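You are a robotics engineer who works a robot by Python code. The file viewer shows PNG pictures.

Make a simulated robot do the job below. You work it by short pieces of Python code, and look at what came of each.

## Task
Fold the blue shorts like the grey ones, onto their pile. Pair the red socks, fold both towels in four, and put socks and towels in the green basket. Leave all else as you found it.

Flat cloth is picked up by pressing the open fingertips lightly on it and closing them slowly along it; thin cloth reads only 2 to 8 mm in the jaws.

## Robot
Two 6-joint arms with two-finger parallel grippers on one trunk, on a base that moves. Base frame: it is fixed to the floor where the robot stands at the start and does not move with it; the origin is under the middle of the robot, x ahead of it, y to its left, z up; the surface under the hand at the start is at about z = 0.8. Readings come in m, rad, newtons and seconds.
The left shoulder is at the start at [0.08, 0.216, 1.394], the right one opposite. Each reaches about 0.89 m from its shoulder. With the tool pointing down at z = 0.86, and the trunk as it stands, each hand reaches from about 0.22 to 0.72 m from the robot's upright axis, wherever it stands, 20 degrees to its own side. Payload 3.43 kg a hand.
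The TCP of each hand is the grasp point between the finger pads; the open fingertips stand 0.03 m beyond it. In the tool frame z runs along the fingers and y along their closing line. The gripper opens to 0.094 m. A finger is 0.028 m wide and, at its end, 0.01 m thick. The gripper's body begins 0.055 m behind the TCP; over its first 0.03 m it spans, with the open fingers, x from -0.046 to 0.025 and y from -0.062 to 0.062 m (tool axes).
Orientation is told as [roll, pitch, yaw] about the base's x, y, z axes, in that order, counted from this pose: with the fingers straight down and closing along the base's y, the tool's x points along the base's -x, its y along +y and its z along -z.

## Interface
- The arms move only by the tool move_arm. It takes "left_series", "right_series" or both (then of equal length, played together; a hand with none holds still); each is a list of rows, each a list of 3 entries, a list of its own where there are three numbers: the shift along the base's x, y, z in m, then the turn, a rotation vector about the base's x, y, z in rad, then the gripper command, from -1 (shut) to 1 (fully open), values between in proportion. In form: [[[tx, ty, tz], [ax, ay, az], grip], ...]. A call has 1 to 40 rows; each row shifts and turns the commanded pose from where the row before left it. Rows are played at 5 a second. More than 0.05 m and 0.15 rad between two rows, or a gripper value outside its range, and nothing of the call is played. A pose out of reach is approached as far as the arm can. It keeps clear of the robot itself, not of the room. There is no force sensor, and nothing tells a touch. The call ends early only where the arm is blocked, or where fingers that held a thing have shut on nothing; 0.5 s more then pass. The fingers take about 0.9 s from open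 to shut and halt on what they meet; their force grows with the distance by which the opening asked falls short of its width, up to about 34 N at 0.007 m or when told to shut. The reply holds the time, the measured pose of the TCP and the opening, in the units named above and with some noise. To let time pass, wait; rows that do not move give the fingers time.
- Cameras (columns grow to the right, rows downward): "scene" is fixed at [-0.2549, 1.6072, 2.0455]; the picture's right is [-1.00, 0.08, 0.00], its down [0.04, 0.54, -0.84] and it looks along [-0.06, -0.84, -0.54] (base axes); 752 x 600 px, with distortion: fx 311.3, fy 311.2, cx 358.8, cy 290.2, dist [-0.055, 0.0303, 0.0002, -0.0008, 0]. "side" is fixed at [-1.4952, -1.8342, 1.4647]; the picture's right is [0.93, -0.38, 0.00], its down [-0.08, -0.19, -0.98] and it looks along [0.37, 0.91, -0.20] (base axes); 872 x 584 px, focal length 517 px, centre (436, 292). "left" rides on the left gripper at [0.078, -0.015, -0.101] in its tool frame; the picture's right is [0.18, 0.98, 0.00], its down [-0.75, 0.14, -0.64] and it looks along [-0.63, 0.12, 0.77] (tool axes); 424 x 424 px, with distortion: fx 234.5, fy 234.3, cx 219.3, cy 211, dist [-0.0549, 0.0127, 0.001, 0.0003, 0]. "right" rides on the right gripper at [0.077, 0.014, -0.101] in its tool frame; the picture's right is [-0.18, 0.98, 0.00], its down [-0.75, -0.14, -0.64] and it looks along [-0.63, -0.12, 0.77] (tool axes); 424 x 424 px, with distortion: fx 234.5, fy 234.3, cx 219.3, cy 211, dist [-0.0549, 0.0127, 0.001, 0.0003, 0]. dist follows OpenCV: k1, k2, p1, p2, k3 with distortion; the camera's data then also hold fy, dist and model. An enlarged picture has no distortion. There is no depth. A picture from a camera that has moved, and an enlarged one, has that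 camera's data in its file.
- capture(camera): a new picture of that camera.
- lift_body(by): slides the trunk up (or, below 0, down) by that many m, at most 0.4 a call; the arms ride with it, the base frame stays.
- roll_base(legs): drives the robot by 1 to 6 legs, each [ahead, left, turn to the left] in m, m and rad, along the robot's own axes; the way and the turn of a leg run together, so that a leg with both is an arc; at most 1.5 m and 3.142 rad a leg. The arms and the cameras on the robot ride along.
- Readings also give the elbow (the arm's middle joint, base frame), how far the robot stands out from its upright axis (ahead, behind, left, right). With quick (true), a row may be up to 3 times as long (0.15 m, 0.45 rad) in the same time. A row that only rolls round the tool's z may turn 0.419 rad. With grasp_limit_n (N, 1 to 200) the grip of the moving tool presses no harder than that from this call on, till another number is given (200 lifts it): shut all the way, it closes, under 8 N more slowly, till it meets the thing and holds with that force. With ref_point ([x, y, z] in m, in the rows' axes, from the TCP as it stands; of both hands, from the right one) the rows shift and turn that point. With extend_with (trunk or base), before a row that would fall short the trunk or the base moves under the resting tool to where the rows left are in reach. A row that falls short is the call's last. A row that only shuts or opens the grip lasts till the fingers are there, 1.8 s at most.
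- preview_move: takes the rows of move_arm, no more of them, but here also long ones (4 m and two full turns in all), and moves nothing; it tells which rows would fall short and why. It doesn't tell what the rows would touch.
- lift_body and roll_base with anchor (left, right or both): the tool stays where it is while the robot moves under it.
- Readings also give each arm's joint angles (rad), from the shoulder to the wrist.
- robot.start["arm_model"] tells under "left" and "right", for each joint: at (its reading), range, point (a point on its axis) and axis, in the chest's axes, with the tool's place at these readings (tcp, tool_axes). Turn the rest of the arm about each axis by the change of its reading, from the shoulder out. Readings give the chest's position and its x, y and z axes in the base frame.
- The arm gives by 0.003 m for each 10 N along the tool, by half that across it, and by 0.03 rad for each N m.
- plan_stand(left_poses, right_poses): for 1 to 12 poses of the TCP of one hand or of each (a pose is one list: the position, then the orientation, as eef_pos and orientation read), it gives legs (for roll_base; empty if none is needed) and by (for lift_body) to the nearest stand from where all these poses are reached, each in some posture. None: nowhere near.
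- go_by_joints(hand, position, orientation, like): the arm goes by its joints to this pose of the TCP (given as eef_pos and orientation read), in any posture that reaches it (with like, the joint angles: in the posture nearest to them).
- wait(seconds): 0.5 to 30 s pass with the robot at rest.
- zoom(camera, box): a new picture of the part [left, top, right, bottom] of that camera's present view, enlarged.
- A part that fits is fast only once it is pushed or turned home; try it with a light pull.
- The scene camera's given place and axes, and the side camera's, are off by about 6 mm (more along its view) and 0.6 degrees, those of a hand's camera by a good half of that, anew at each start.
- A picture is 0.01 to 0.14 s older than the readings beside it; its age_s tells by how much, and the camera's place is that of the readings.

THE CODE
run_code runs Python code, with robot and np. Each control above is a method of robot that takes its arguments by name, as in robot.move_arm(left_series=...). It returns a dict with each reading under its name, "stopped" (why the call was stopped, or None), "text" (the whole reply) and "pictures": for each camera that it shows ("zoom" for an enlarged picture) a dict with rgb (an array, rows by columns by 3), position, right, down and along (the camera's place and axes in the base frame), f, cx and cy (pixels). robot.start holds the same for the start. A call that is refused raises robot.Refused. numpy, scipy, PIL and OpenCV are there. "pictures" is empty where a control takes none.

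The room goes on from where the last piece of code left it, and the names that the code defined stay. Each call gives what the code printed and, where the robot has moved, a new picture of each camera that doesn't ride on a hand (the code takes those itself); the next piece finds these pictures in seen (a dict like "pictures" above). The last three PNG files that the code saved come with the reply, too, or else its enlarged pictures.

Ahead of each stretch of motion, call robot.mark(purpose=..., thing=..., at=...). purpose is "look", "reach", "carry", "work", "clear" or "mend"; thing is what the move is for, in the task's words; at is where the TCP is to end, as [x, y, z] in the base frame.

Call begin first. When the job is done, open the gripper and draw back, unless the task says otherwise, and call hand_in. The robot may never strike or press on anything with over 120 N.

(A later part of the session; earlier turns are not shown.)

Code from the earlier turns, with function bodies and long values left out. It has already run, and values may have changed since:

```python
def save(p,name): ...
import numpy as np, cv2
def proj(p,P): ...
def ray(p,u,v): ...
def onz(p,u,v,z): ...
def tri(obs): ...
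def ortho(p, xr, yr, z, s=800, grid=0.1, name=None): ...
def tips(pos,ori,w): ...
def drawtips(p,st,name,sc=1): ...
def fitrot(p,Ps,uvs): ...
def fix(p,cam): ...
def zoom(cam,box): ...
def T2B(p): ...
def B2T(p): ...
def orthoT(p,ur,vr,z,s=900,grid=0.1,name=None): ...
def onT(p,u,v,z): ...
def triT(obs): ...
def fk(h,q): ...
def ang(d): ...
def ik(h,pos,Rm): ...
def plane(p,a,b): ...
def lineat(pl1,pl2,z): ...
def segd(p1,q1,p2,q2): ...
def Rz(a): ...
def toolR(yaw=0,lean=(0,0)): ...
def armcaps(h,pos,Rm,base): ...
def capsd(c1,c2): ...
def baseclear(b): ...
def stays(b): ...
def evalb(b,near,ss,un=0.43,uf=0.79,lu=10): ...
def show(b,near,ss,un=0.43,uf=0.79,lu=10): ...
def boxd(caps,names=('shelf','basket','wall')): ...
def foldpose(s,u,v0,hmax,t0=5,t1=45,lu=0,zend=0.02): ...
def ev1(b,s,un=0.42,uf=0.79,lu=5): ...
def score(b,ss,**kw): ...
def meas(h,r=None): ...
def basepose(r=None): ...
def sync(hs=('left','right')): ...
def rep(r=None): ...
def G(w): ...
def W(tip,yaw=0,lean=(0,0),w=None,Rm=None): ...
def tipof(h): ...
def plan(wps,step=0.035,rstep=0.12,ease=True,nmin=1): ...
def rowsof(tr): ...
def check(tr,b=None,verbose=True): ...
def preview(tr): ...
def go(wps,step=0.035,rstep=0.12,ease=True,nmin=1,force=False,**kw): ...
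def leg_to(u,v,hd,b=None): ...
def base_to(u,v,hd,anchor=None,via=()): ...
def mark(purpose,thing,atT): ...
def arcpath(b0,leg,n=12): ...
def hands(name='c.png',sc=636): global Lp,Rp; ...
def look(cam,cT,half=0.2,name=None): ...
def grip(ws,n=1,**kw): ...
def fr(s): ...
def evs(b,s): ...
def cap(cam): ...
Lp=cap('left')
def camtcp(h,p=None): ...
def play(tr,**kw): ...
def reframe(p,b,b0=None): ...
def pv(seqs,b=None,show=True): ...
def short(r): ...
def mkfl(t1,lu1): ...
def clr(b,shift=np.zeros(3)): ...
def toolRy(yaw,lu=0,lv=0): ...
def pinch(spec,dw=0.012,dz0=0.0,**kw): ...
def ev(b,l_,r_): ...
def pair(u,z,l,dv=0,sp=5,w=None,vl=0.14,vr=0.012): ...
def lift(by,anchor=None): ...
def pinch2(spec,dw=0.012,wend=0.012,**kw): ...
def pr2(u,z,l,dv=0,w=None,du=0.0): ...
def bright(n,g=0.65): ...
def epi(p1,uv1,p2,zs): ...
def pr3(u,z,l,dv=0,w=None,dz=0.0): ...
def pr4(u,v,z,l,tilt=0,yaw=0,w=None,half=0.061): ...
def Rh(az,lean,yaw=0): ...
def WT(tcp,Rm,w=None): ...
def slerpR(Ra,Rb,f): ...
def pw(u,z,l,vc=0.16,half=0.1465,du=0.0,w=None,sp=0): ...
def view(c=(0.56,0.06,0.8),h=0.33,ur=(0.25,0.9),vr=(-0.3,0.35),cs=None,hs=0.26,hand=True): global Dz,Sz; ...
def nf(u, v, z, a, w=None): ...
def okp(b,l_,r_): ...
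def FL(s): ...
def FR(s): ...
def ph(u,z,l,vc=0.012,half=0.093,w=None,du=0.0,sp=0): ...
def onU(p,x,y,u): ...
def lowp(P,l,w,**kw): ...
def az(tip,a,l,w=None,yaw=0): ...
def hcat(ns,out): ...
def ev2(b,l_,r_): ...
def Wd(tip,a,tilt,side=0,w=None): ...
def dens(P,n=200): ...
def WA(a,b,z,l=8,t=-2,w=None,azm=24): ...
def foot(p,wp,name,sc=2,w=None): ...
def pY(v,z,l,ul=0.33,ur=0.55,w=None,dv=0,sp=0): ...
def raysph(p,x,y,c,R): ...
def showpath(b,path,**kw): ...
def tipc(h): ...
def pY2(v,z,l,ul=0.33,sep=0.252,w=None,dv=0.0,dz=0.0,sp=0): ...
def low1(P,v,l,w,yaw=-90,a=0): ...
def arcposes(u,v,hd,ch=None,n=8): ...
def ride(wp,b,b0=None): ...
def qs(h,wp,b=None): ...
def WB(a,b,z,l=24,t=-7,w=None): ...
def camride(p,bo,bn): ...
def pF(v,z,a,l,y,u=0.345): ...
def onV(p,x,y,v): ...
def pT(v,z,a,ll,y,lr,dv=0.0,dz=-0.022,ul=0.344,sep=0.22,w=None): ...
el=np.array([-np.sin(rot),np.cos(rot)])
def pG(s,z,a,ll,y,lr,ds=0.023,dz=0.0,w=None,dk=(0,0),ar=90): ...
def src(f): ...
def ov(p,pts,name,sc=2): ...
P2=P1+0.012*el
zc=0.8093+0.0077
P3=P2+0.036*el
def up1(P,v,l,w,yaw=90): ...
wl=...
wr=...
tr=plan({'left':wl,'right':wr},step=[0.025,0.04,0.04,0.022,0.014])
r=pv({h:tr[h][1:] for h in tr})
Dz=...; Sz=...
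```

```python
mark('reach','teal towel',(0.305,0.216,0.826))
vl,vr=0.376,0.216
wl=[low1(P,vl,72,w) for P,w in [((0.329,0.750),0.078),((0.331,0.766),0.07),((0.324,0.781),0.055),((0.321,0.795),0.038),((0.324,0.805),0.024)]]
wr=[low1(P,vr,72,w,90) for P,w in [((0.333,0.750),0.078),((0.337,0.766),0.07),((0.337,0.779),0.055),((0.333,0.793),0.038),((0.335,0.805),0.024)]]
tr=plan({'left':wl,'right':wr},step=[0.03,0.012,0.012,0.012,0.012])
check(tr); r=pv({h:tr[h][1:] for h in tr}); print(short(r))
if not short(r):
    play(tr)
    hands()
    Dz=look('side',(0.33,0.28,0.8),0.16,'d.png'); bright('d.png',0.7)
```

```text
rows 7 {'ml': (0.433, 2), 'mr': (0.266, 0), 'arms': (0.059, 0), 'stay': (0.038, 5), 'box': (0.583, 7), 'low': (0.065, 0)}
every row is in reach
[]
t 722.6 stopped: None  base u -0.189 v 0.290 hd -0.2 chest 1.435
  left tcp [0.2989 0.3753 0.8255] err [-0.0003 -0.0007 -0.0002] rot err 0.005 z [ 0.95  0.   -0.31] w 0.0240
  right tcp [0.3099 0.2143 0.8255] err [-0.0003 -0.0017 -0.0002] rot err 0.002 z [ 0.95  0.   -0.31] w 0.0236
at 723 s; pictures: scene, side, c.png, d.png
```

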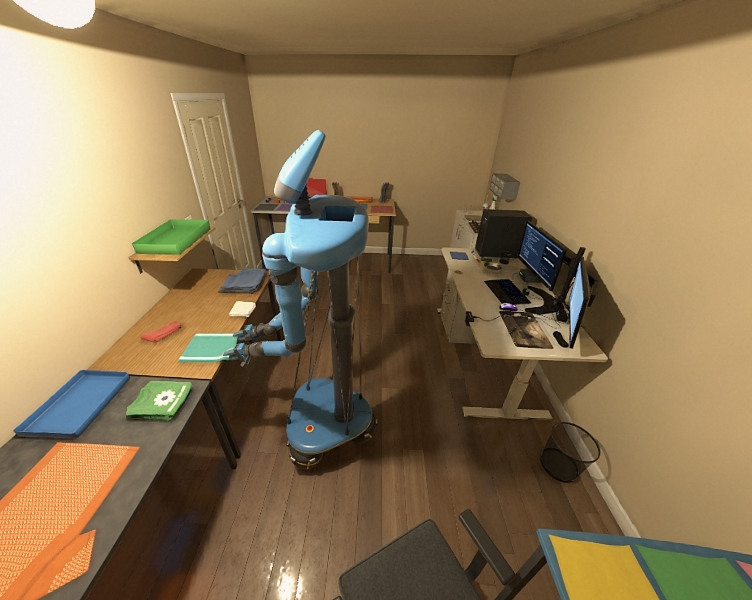

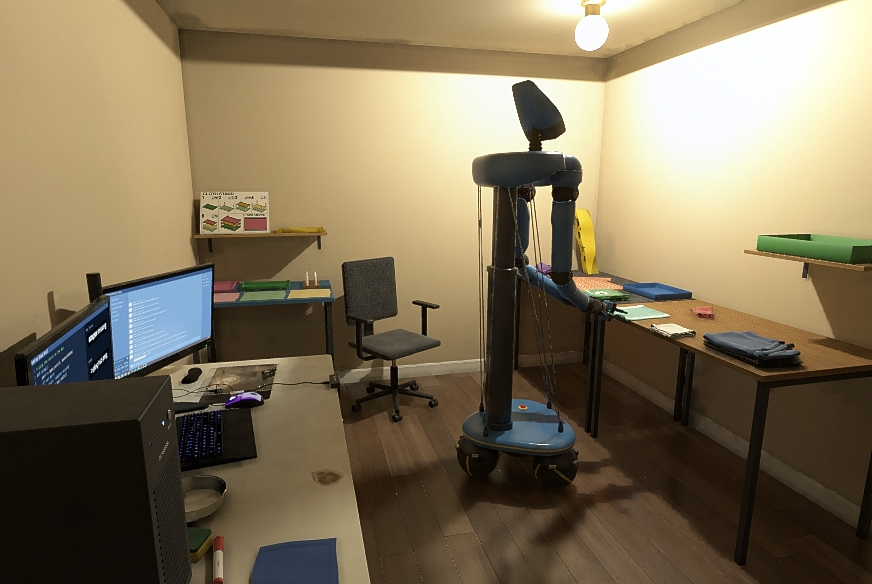

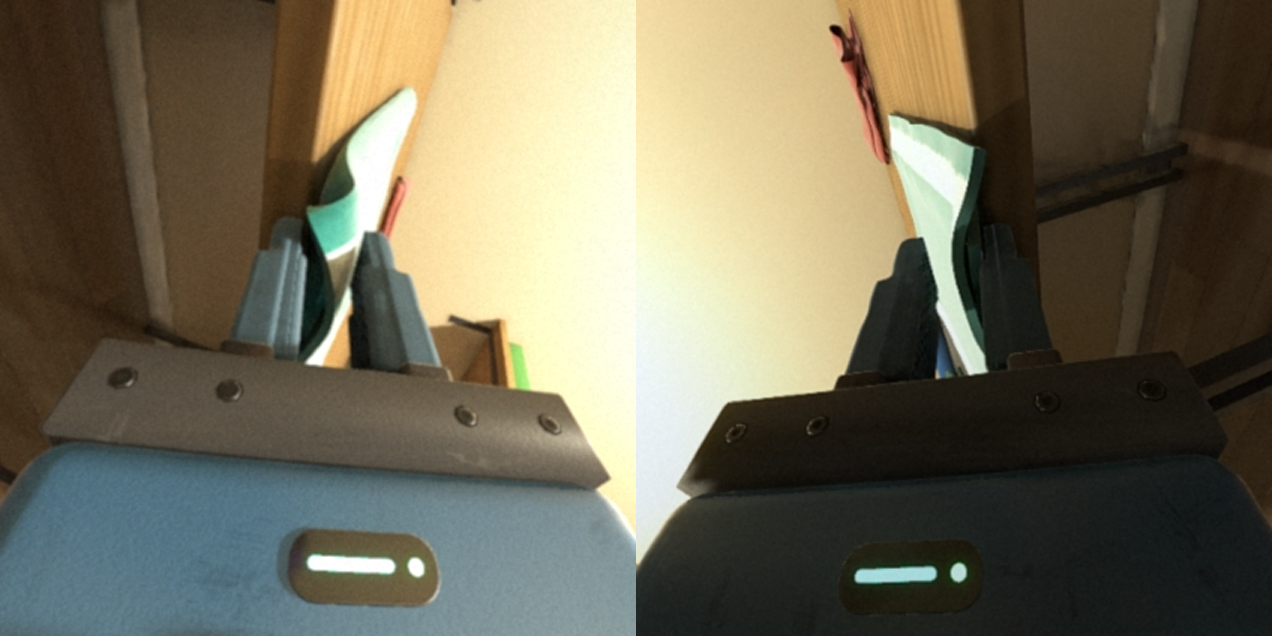

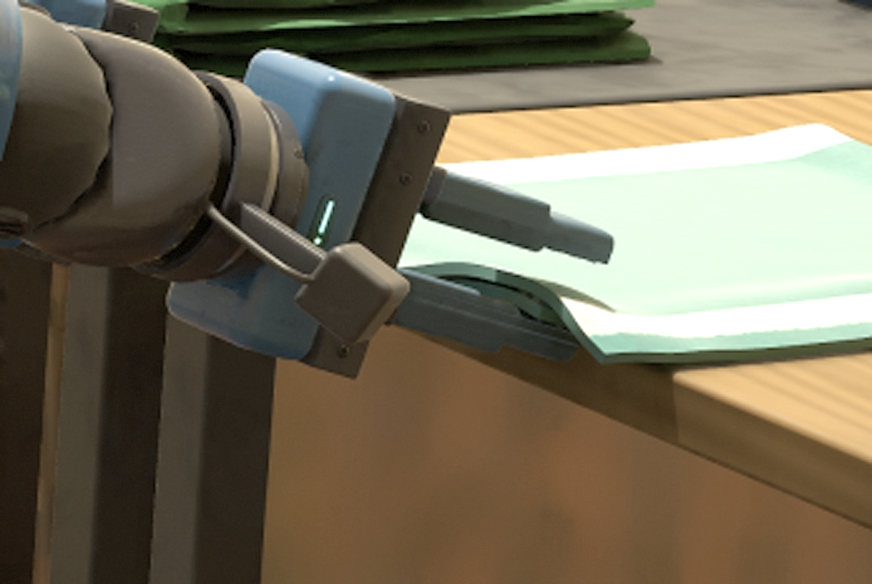

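```python
grip({'left':0.0,'right':0.0})
mark('work','teal towel',(0.30,0.376,1.05))
kw=dict(vc=0.296,half=0.080)
seq=[ph(0.335,0.87,68,du=0.008,**kw),ph(0.335,0.96,60,du=0.003,**kw),ph(0.318,1.05,52,**kw),ph(0.308,1.055,50,**kw)]
tr=plan({'left':[s[0] for s in seq],'right':[s[1] for s in seq]},step=0.025)
check(tr); r=pv({h:tr[h][1:] for h in tr}); print(short(r))
if not short(r):
    play(tr)
    hands()
    Sz=look('scene',(0.35,0.29,0.92),0.24,'s.png');Dz=look('side',(0.33,0.28,0.9),0.22,'d.png'); bright('d.png',0.7)
```

```text
t 727.8 stopped: None  base u -0.189 v 0.290 hd -0.2 chest 1.435
  left tcp [0.2993 0.3752 0.8254] err [ 0.0001 -0.0008 -0.0003] rot err 0.007 z [ 0.95  0.   -0.31] w 0.0080
  right tcp [0.3101 0.2143 0.8258] err [-0.0001 -0.0017  0.0001] rot err 0.002 z [ 0.95  0.   -0.31] w 0.0052
rows 12 {'ml': (0.286, 12), 'mr': (0.306, 12), 'arms': (0.06, 0), 'stay': (0.039, 0), 'box': (0.504, 10), 'low': (0.081, 0)}
every row is in reach
[]
t 730.8 stopped: None  base u -0.189 v 0.290 hd -0.2 chest 1.435
  left tcp [0.2844 0.3748 1.0747] err [-0.0006 -0.0012  0.0004] rot err 0.004 z [ 0.77 -0.   -0.64] w 0.0076
  right tcp [0.2844 0.2152 1.0742] err [-0.0006 -0.0008 -0.0001] rot err 0.002 z [ 0.77  0.   -0.64] w 0.0052
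at 734 s; pictures: scene, side, c.png, s.png, d.png
```

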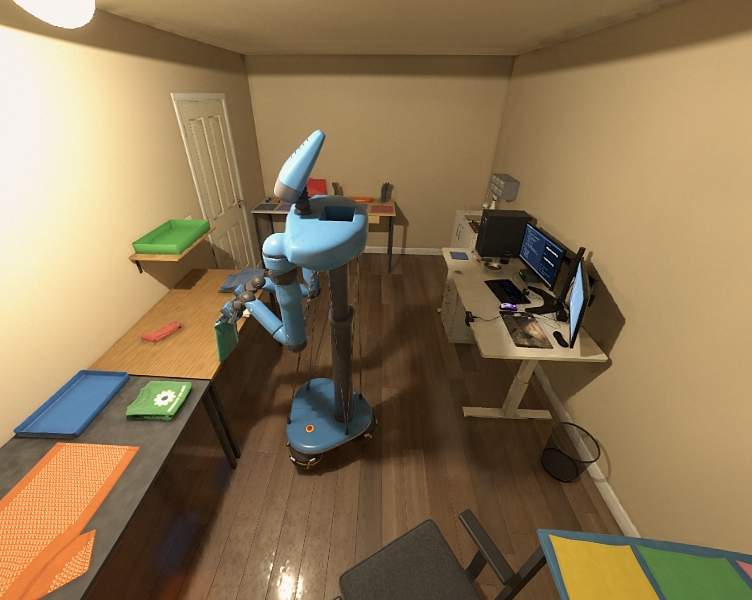

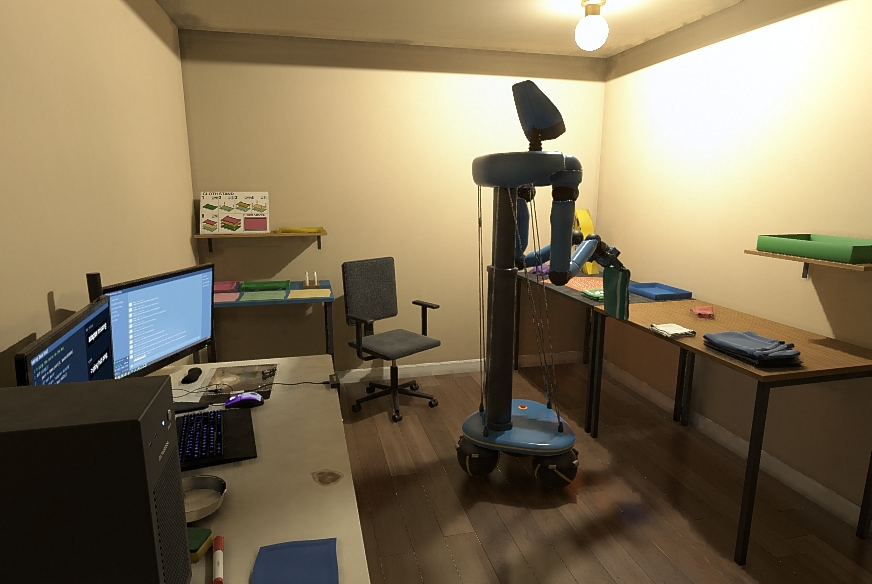

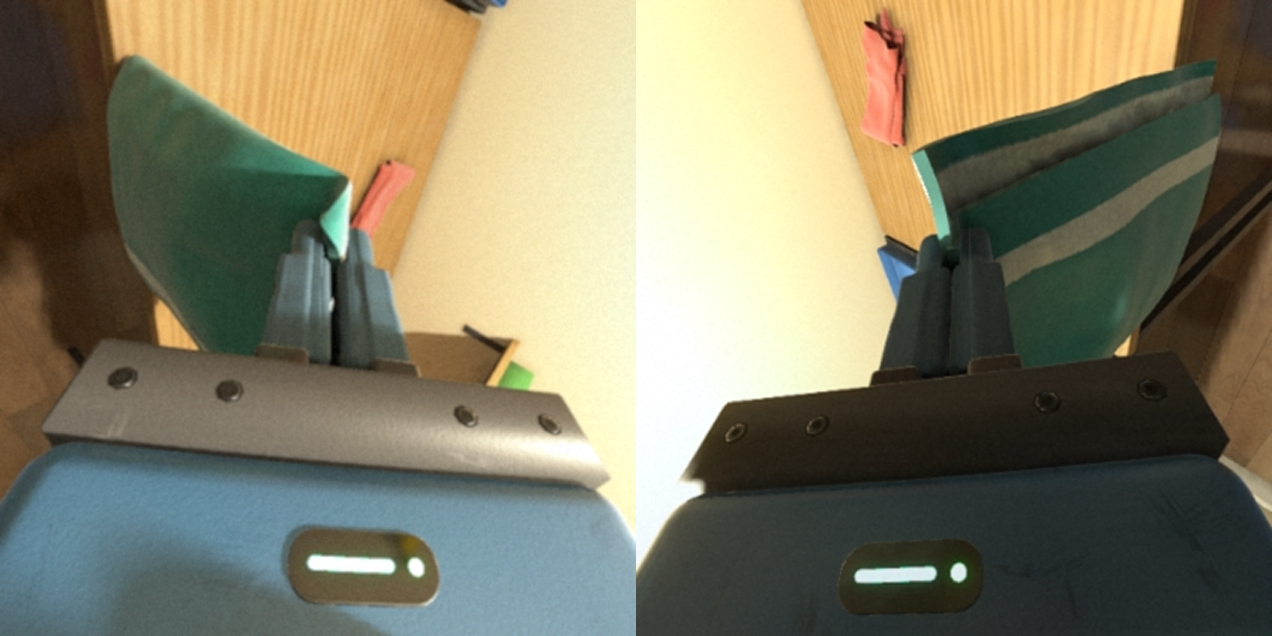

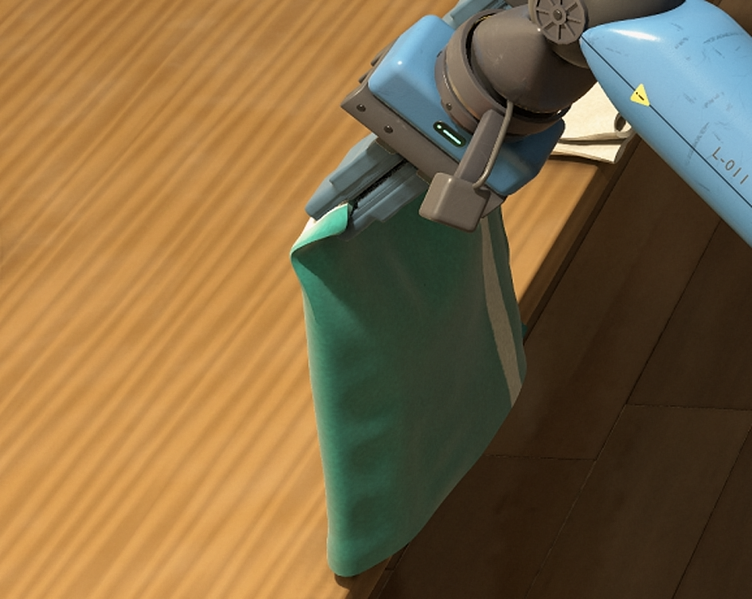

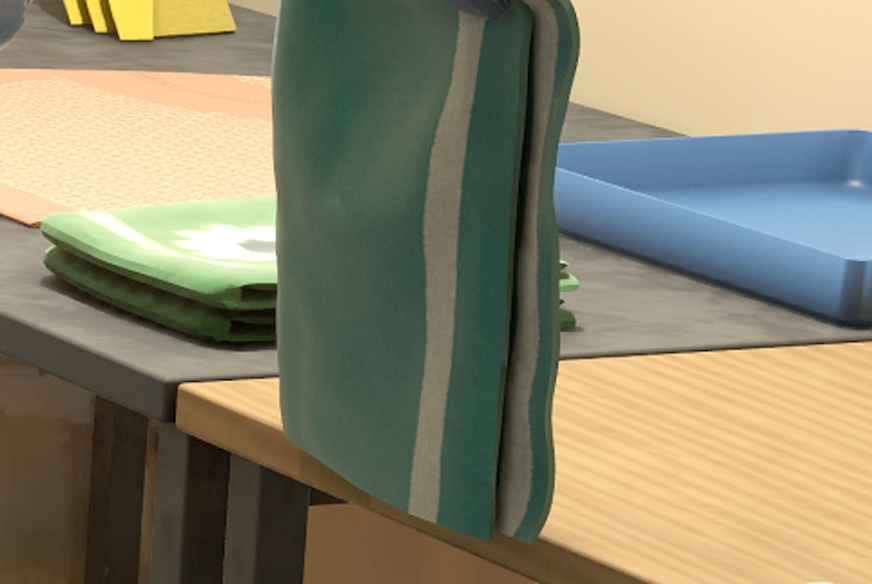

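```python
print('fold bottom',triT([(Lp,131/1.5,56/1.5),(Sz,340,577)]))
print('top-layer corner',triT([(Rp,(1215-636)/1.5,63/1.5),(Dz,535,543)]))
print('low-layer corner',triT([(Rp,(1219-636)/1.5,96/1.5),(Dz,490,540)]))
print('fold top',triT([(Lp,347/1.5,178/1.5),(Sz,291,255)]))
```

```text
fold bottom (array([0.3501, 0.4126, 0.8136]), array([0.0042, 0.0042]))
top-layer corner (array([0.3189, 0.1824, 0.8017]), array([0.0051, 0.0051]))
low-layer corner (array([0.3116, 0.2045, 0.7984]), array([0.004, 0.004]))
fold top (array([0.3147, 0.4098, 1.0544]), array([0.0007, 0.0007]))
at 734 s; pictures: none, as the robot has not moved
```

```python
seq=[ph(0.284,1.05,48,**kw),ph(0.284,1.02,46,**kw),ph(0.315,0.995,44,**kw),ph(0.39,0.965,38,**kw),ph(0.455,0.925,33,**kw)]
tr=plan({'left':[s[0] for s in seq],'right':[s[1] for s in seq]},step=[0.012,0.015,0.02,0.025,0.025])
check(tr); r=pv({h:tr[h][1:] for h in tr}); print(short(r))
if not short(r):
    play(tr)
    hands()
    Sz=look('scene',(0.4,0.29,0.84),0.22,'s.png');Dz=look('side',(0.38,0.28,0.83),0.18,'d.png'); bright('d.png',0.7)
```

```text
rows 14 {'ml': (0.242, 2), 'mr': (0.262, 2), 'arms': (0.06, 0), 'stay': (0.04, 7), 'box': (0.406, 14), 'low': (0.155, 14)}
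every row is in reach
[]
t 737.0 stopped: None  base u -0.189 v 0.290 hd -0.2 chest 1.435
  left tcp [0.4382 0.375  0.9503] err [-0.0004 -0.001   0.0001] rot err 0.004 z [ 0.54  0.   -0.84] w 0.0076
  right tcp [0.4389 0.2148 0.9504] err [ 0.0003 -0.0012  0.0002] rot err 0.004 z [ 0.55  0.   -0.84] w 0.0052
at 738 s; pictures: scene, side, c.png, s.png, d.png
```

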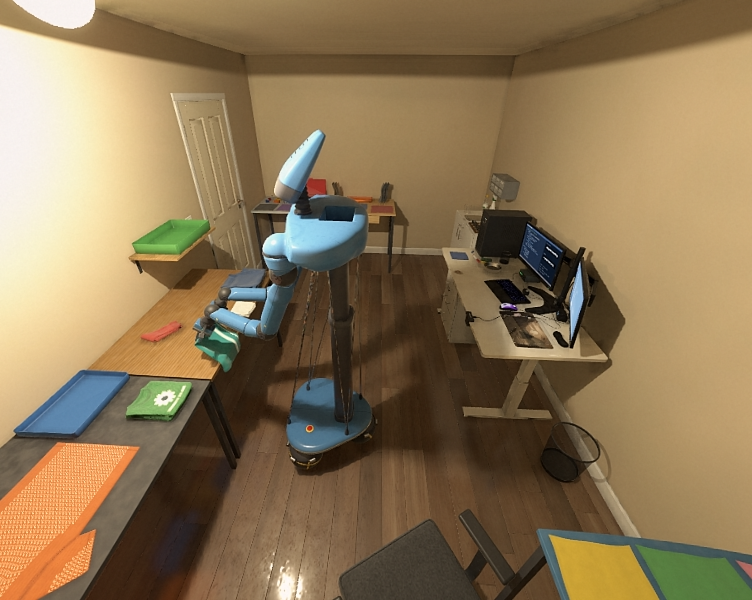

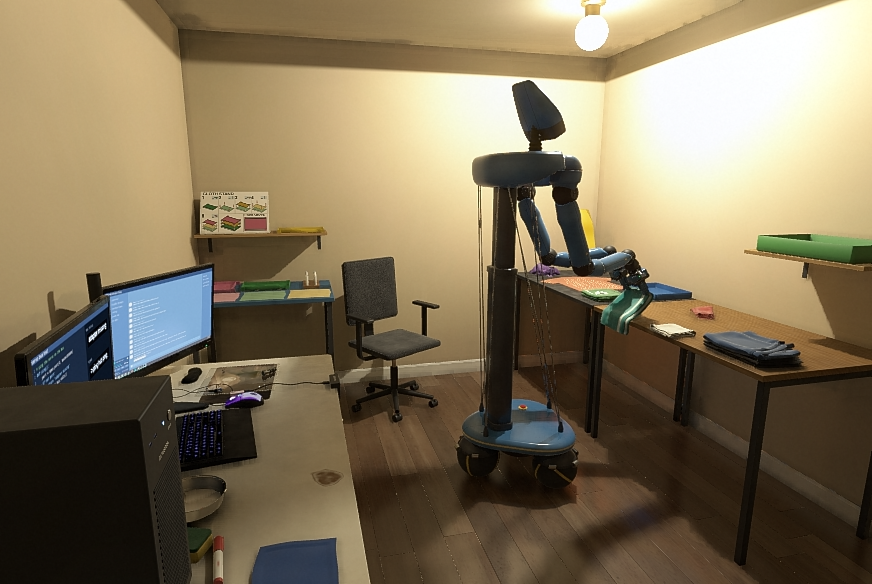

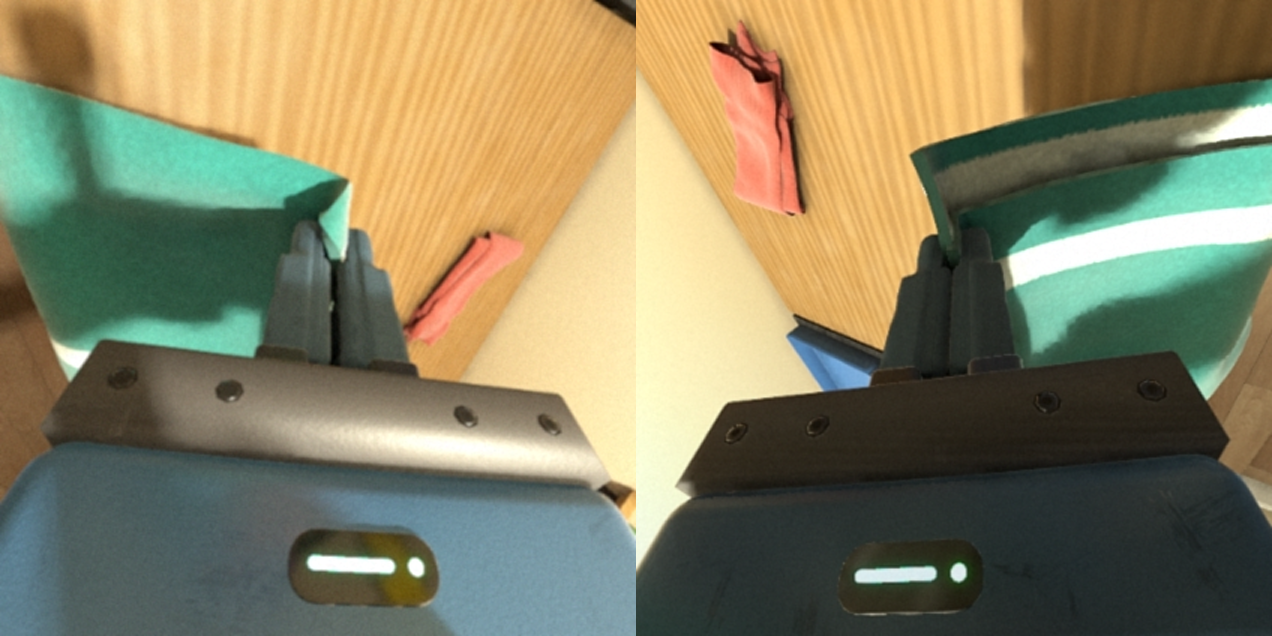

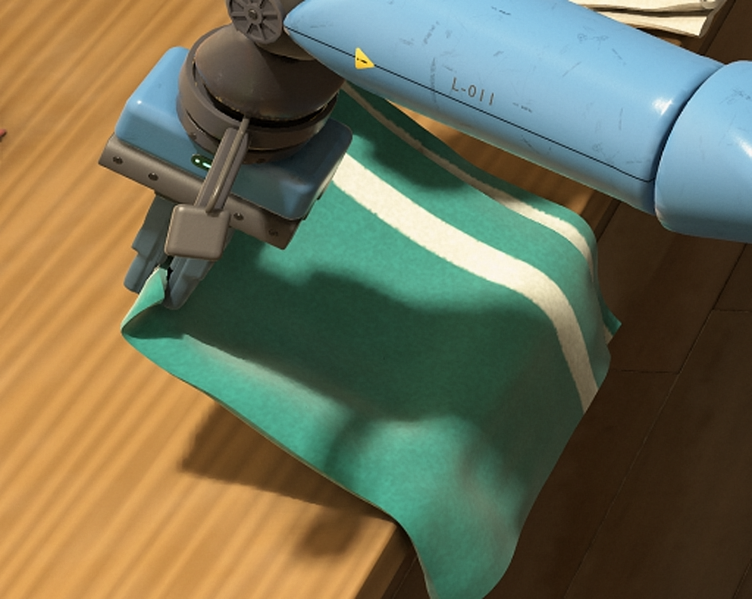

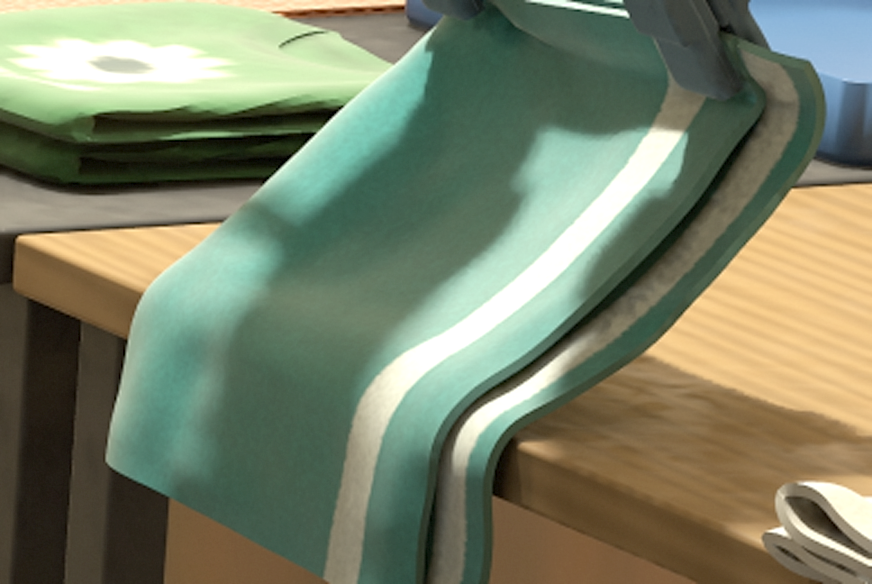

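```python
seq=[ph(0.485,0.905,28,**kw),ph(0.508,0.89,22,**kw)]
tr=plan({'left':[s[0] for s in seq],'right':[s[1] for s in seq]},step=0.014)
check(tr); r=pv({h:tr[h][1:] for h in tr}); print(short(r))
if not short(r):
    play(tr)
    hands()
    Sz=look('scene',(0.4,0.29,0.82),0.22,'s.png');Dz=look('side',(0.40,0.28,0.82),0.18,'d.png'); bright('d.png',0.7)
```

```text
rows 6 {'ml': (0.395, 6), 'mr': (0.364, 6), 'arms': (0.06, 0), 'stay': (0.083, 1), 'box': (0.367, 6), 'low': (0.137, 6)}
every row is in reach
[]
t 739.4 stopped: None  base u -0.189 v 0.290 hd -0.2 chest 1.435
  left tcp [0.496  0.3752 0.9176] err [-0.0008 -0.0008 -0.0002] rot err 0.003 z [ 0.38  0.   -0.93] w 0.0076
  right tcp [0.4964 0.2148 0.9177] err [-0.0003 -0.0012 -0.0001] rot err 0.007 z [ 0.38  0.   -0.93] w 0.0052
at 741 s; pictures: scene, side, c.png, s.png, d.png
```

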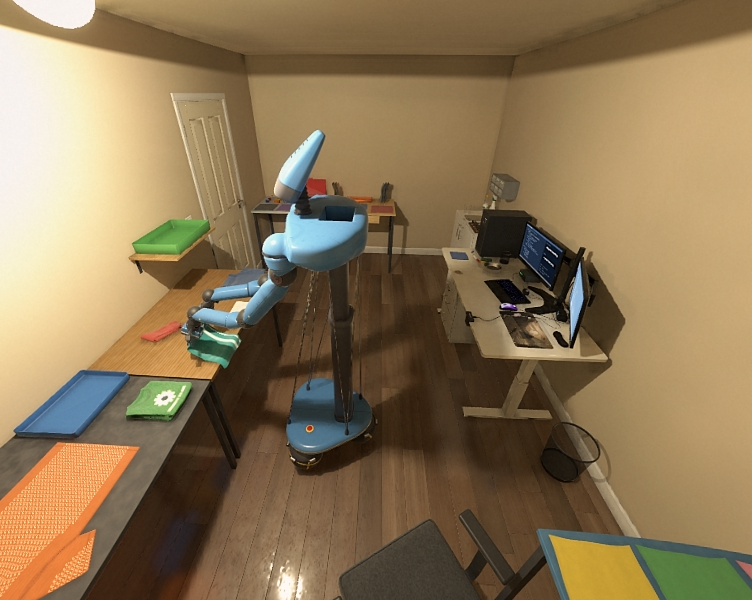

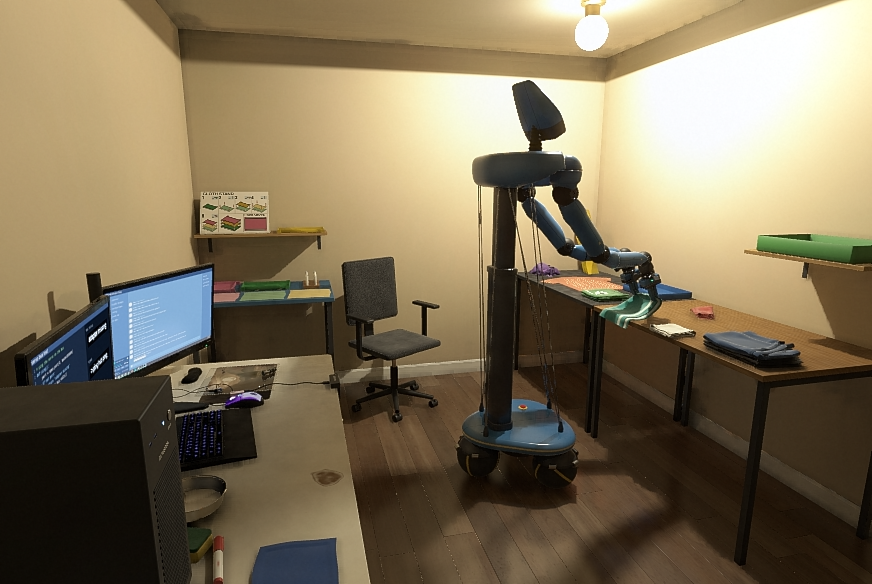

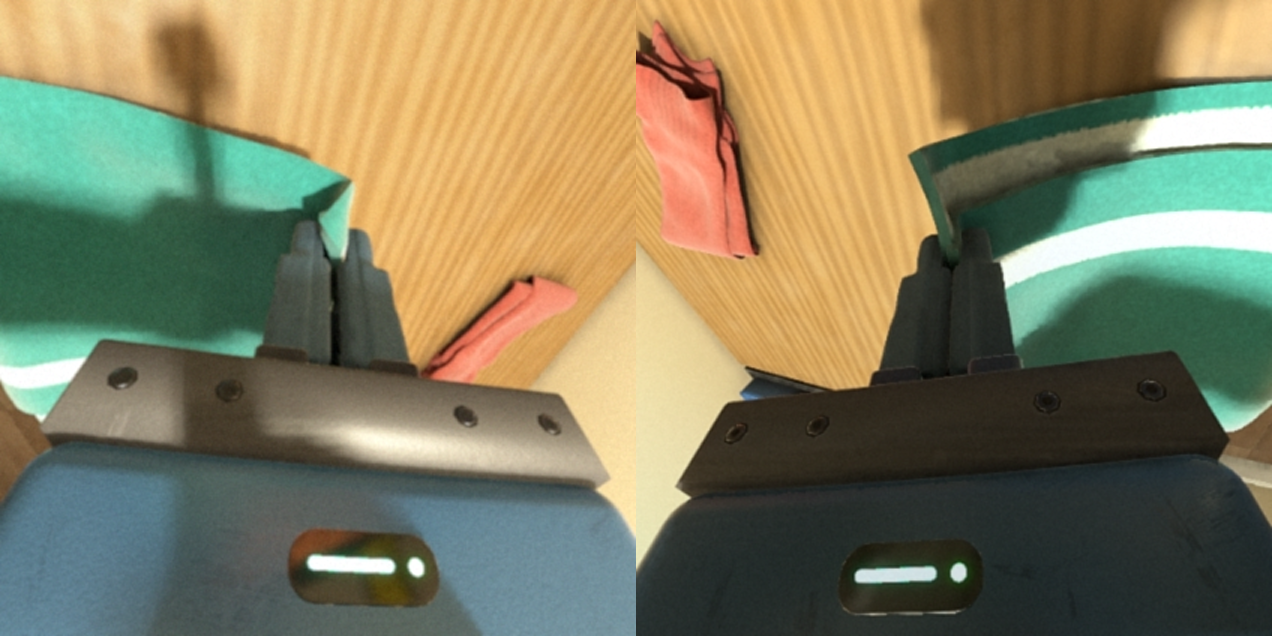

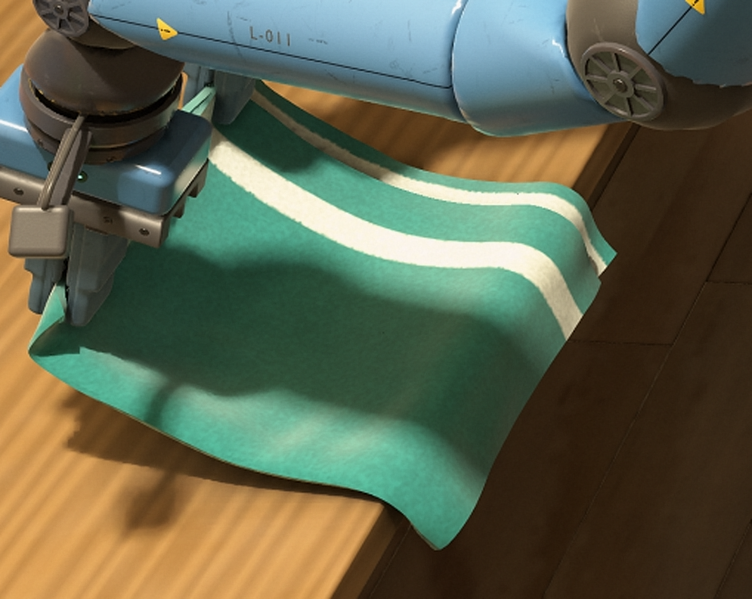

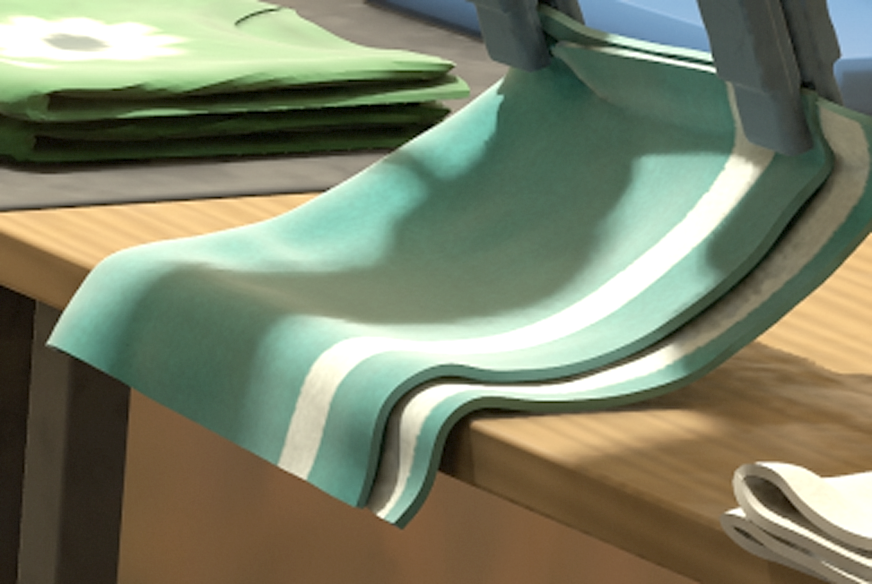

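```python
print('outer corner',triT([(Sz,616,257),(Dz,404,528)]))
print('inner corner',triT([(Sz,601,283),(Dz,360,507)]))
print('fold corner',triT([(Sz,438,549),(Dz,48,345)]))
print('edge cross',onT(Sz,385,500,0.803),onT(Sz,580,192,0.804))
```

```text
outer corner (array([0.3235, 0.1823, 0.7569]), array([0.001, 0.001]))
inner corner (array([0.3219, 0.207 , 0.7589]), array([0.0004, 0.0004]))
fold corner (array([0.3226, 0.4205, 0.7701]), array([0.0007, 0.0007]))
edge cross [0.3439 0.4185 0.803 ] [0.3344 0.1813 0.804 ]
at 741 s; pictures: none, as the robot has not moved
```

```python
seq=[ph(0.521,0.889,25,du=0.010,**kw)]
tr=plan({'left':[s[0] for s in seq],'right':[s[1] for s in seq]},step=0.010)
check(tr); r=pv({h:tr[h][1:] for h in tr}); print(short(r))
if not short(r):
    play(tr)
    Sz=look('scene',(0.4,0.29,0.82),0.22,'s.png');Dz=look('side',(0.40,0.28,0.82),0.18,'d.png'); bright('d.png',0.7)
```

```text
rows 4 {'ml': (0.359, 4), 'mr': (0.262, 4), 'arms': (0.06, 0), 'stay': (0.084, 4), 'box': (0.358, 4), 'low': (0.132, 4)}
every row is in reach
[]
t 741.8 stopped: None  base u -0.189 v 0.290 hd -0.2 chest 1.435
  left tcp [0.5079 0.3749 0.9164] err [-0.0004 -0.0011  0.0002] rot err 0.004 z [ 0.42  0.   -0.91] w 0.0076
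  right tcp [0.5183 0.2154 0.9163] err [-0.0001 -0.0006  0.0001] rot err 0.004 z [ 0.42 -0.   -0.91] w 0.0052
at 742 s; pictures: scene, side, s.png, d.png
```

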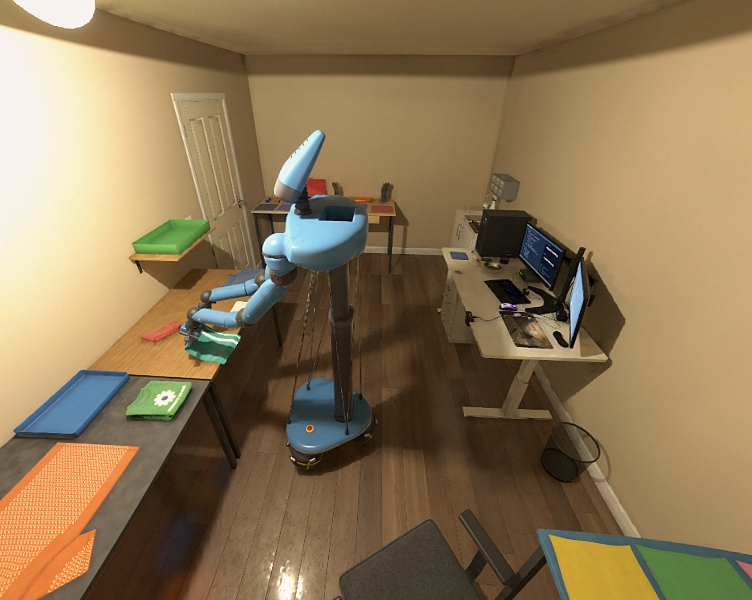

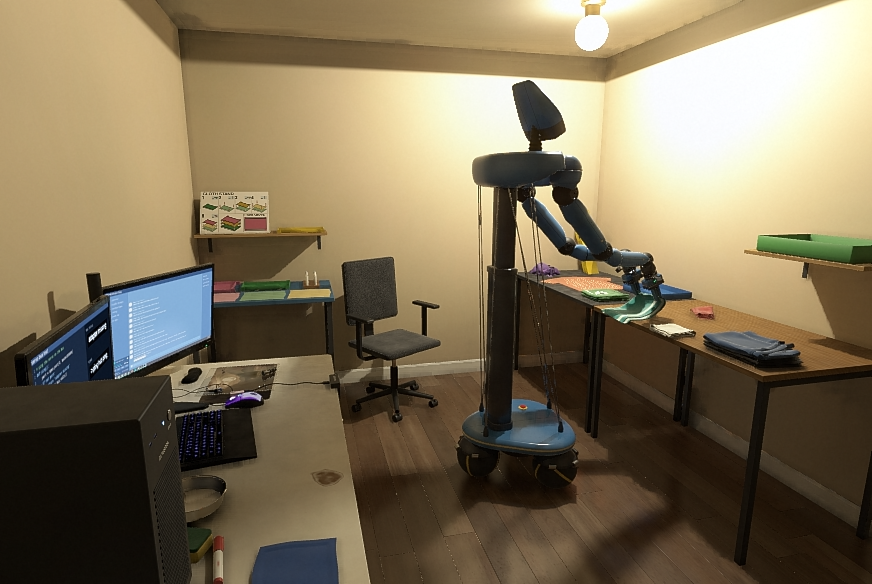

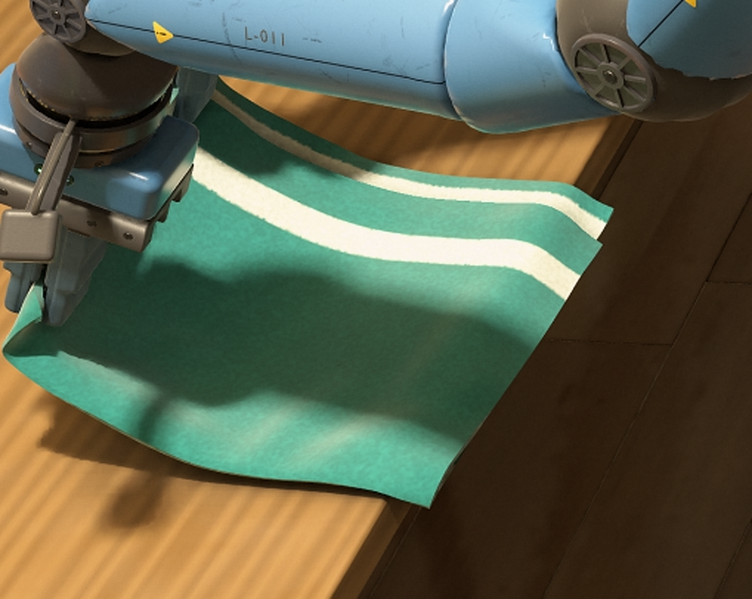

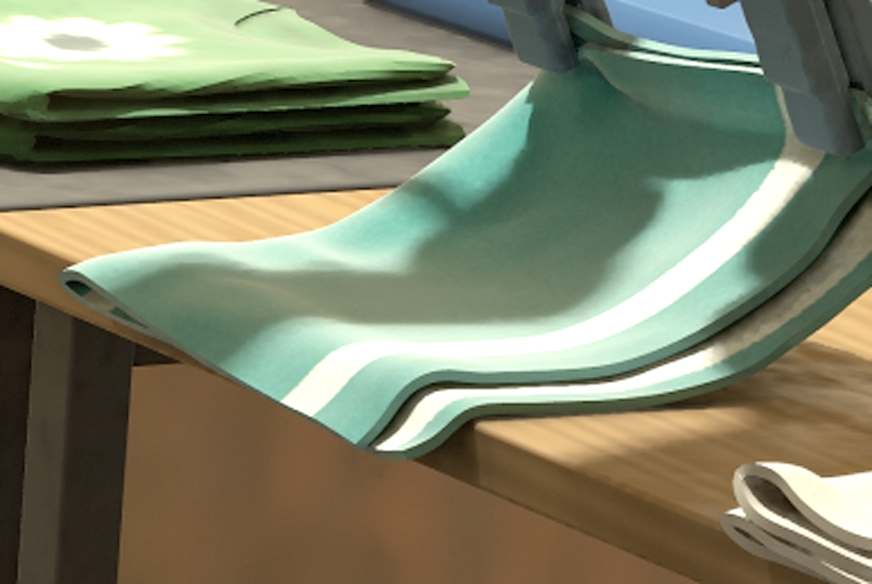

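```python
print('outer corner',triT([(Sz,613,210),(Dz,412,455)]))
print('inner corner',triT([(Sz,602,244),(Dz,362,445)]))
print('fold corner',triT([(Sz,431,507),(Dz,61,277)]))
```

```text
outer corner (array([0.3208, 0.1763, 0.7872]), array([0.0004, 0.0004]))
inner corner (array([0.3177, 0.2024, 0.7845]), array([0.0002, 0.0002]))
fold corner (array([0.3226, 0.4166, 0.7982]), array([0.001, 0.001]))
at 742 s; pictures: none, as the robot has not moved
```

```python
mark('work','teal towel',(0.325,0.386,0.84))
def k2(vc,du): return dict(vc=vc,half=0.080,du=du)
seq=[ph(0.474,0.906,37,**k2(0.299,0.004)),ph(0.414,0.895,56,**k2(0.303,-0.002)),ph(0.380,0.868,70,**k2(0.305,-0.005)),ph(0.362,0.838,73,**k2(0.306,-0.006))]
tr=plan({'left':[s[0] for s in seq],'right':[s[1] for s in seq]},step=0.02,rstep=0.11)
check(tr); r=pv({h:tr[h][1:] for h in tr}); print(short(r))
if not short(r):
    play(tr)
    hands()
    Sz=look('scene',(0.39,0.29,0.82),0.2,'s.png');Dz=look('side',(0.39,0.25,0.82),0.16,'d.png'); bright('d.png',0.7)
```

```text
rows 13 {'ml': (0.359, 0), 'mr': (0.262, 0), 'arms': (0.06, 0), 'stay': (0.038, 13), 'box': (0.358, 0), 'low': (0.065, 13)}
every row is in reach
[]
t 746.0 stopped: None  base u -0.189 v 0.290 hd -0.2 chest 1.435
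  left tcp [0.3327 0.3845 0.8469] err [-0.0006 -0.0015  0.0001] rot err 0.006 z [ 0.96  0.   -0.29] w 0.0076
  right tcp [0.3269 0.2239 0.8461] err [-0.0004 -0.0021 -0.0007] rot err 0.004 z [ 0.96  0.   -0.29] w 0.0048
at 746 s; pictures: scene, side, c.png, s.png, d.png
```

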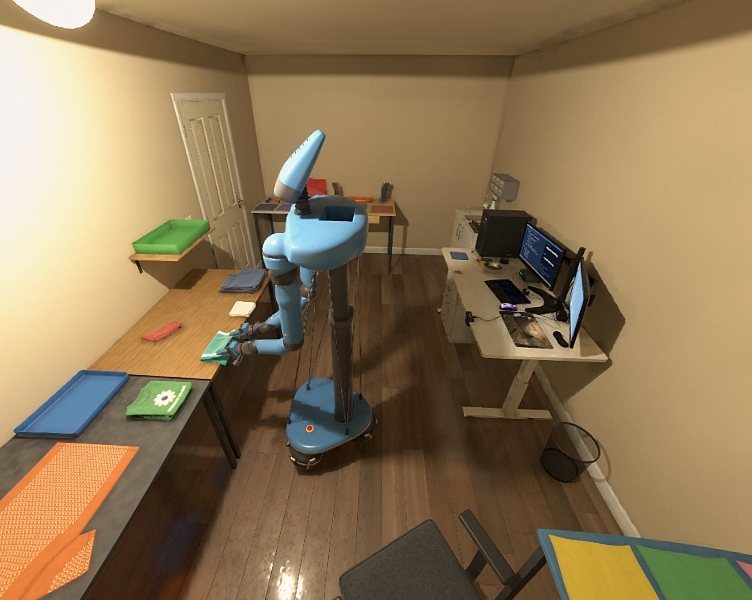

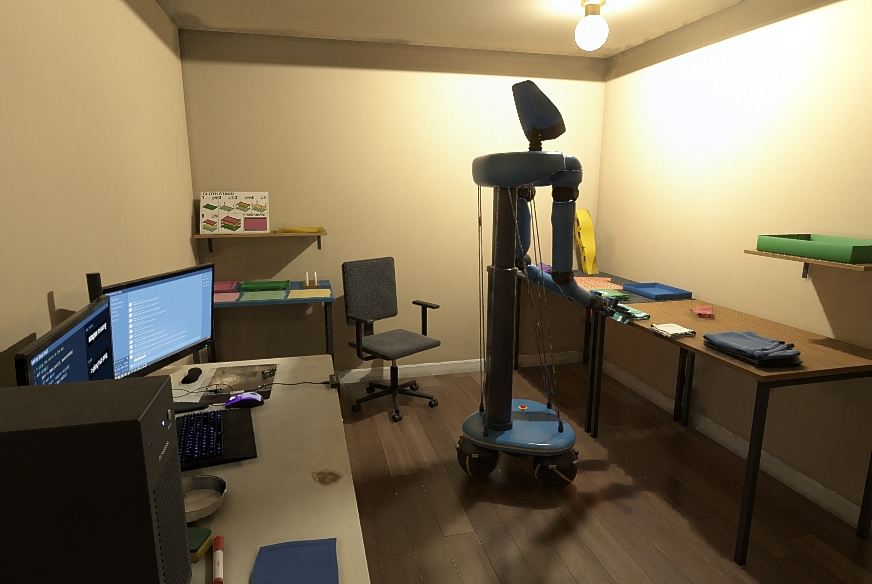

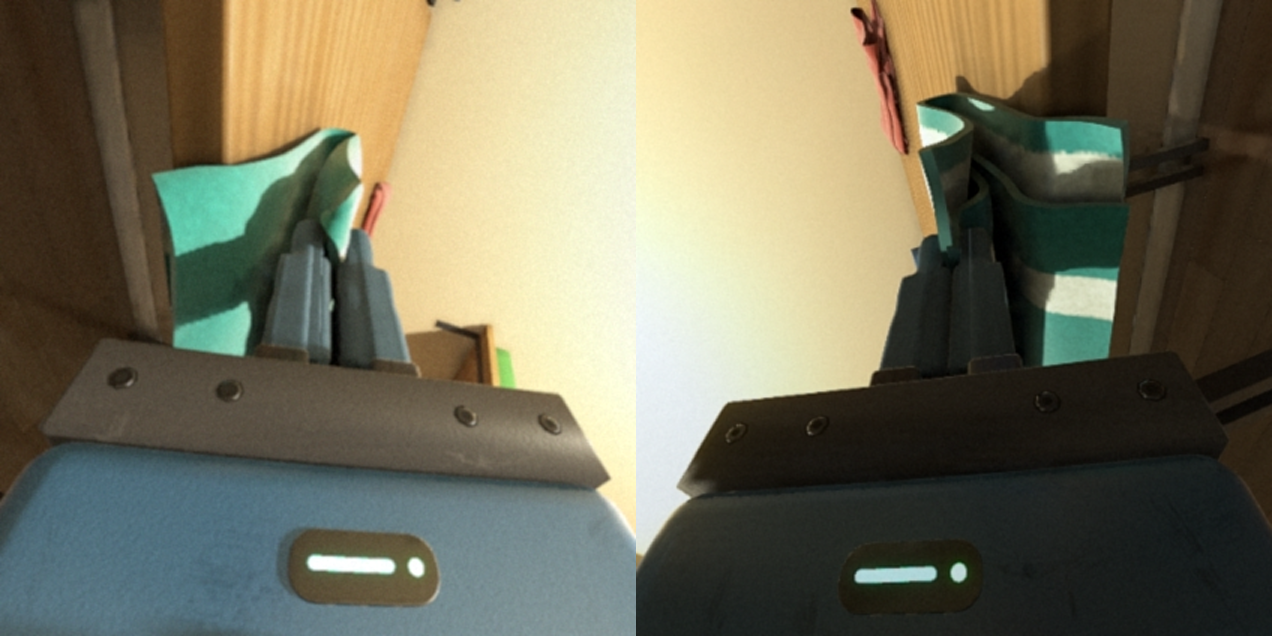

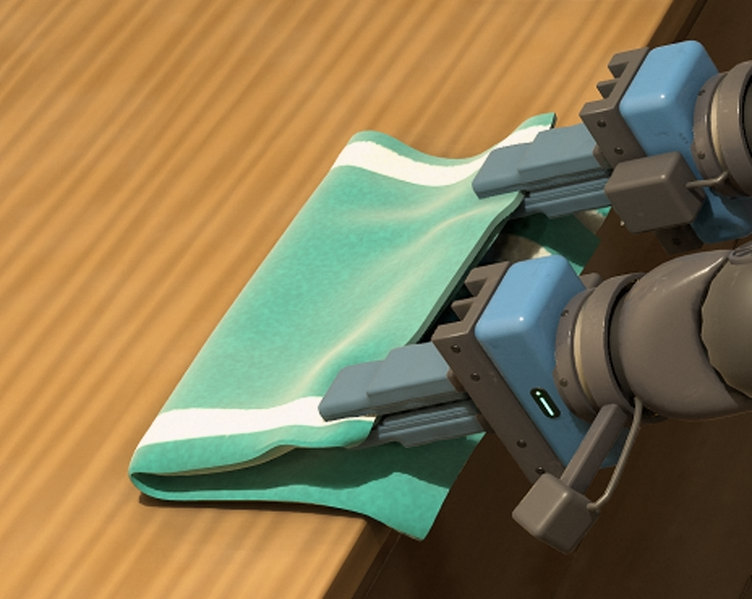

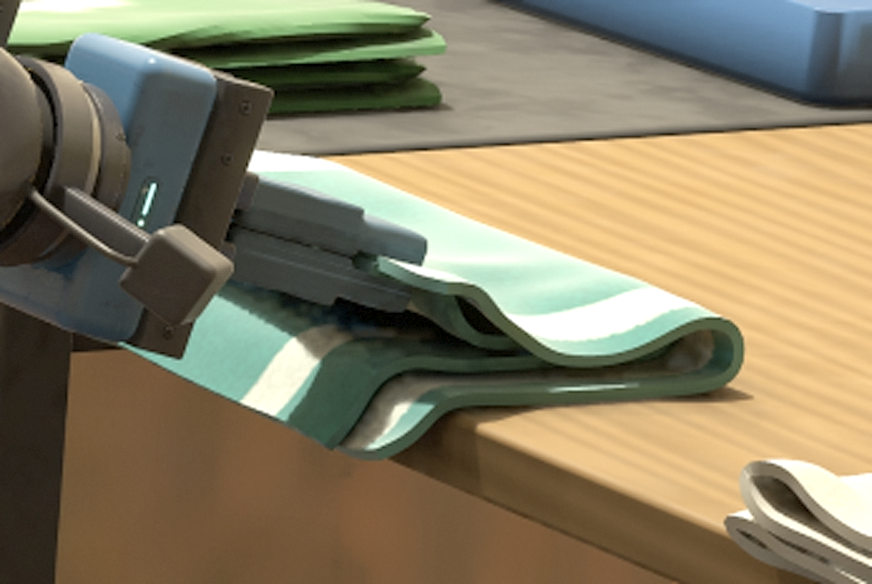

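```python
print('outer corner',triT([(Rp,(1124-636)/1.5,122/1.5),(Dz,388,455)]))
print('inner corner',triT([(Rp,(1128-636)/1.5,205/1.5),(Dz,333,447)]))
print('fold corner',triT([(Sz,422,540),(Lp,153/1.5,175/1.5)]))
print('held outer corner',triT([(Sz,555,114),(Dz,378,262)]))
print('right fold',onV(Dz,743,352,0.176),onT(Sz,357,132,0.82))
print('left fold',onT(Sz,129,474,0.812),onV(Sz,129,474,0.418))
print('held left corner',onT(Sz,360,445,0.838))
def plen(p,pts,v): 
    q=np.array([onV(p,x,y,v) for x,y in pts]); return np.linalg.norm(np.diff(q,axis=0),axis=1).sum().round(4),q[[0,-1]]
print(plen(Dz,[(388,455),(415,432),(440,406),(470,400),(560,396),(660,390),(710,384),(732,370),(738,350)],0.176))
print(plen(Dz,[(738,350),(730,328),(708,320),(670,338),(630,357),(580,361),(540,352),(505,325),(475,293),(440,283),(378,262)],0.174))
```

```text
outer corner (array([0.3225, 0.1756, 0.7859]), array([0.0005, 0.0005]))
inner corner (array([0.3205, 0.202 , 0.7824]), array([0.0002, 0.0002]))
fold corner (array([0.3177, 0.4218, 0.7942]), array([0.0001, 0.0001]))
held outer corner (array([0.3292, 0.1913, 0.8522]), array([0.0055, 0.0055]))
right fold [0.4574 0.176  0.8129] [0.4546 0.1686 0.82  ]
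left fold [0.4606 0.4057 0.812 ] [0.4507 0.418  0.8252]
held left corner [0.3434 0.4059 0.838 ]
(0.1445, array([[0.3232, 0.176 , 0.7861],
       [0.4554, 0.176 , 0.8138]]))
(0.1596, array([[0.4539, 0.174 , 0.8143],
       [0.3124, 0.174 , 0.8535]]))
at 746 s; pictures: none, as the robot has not moved
```

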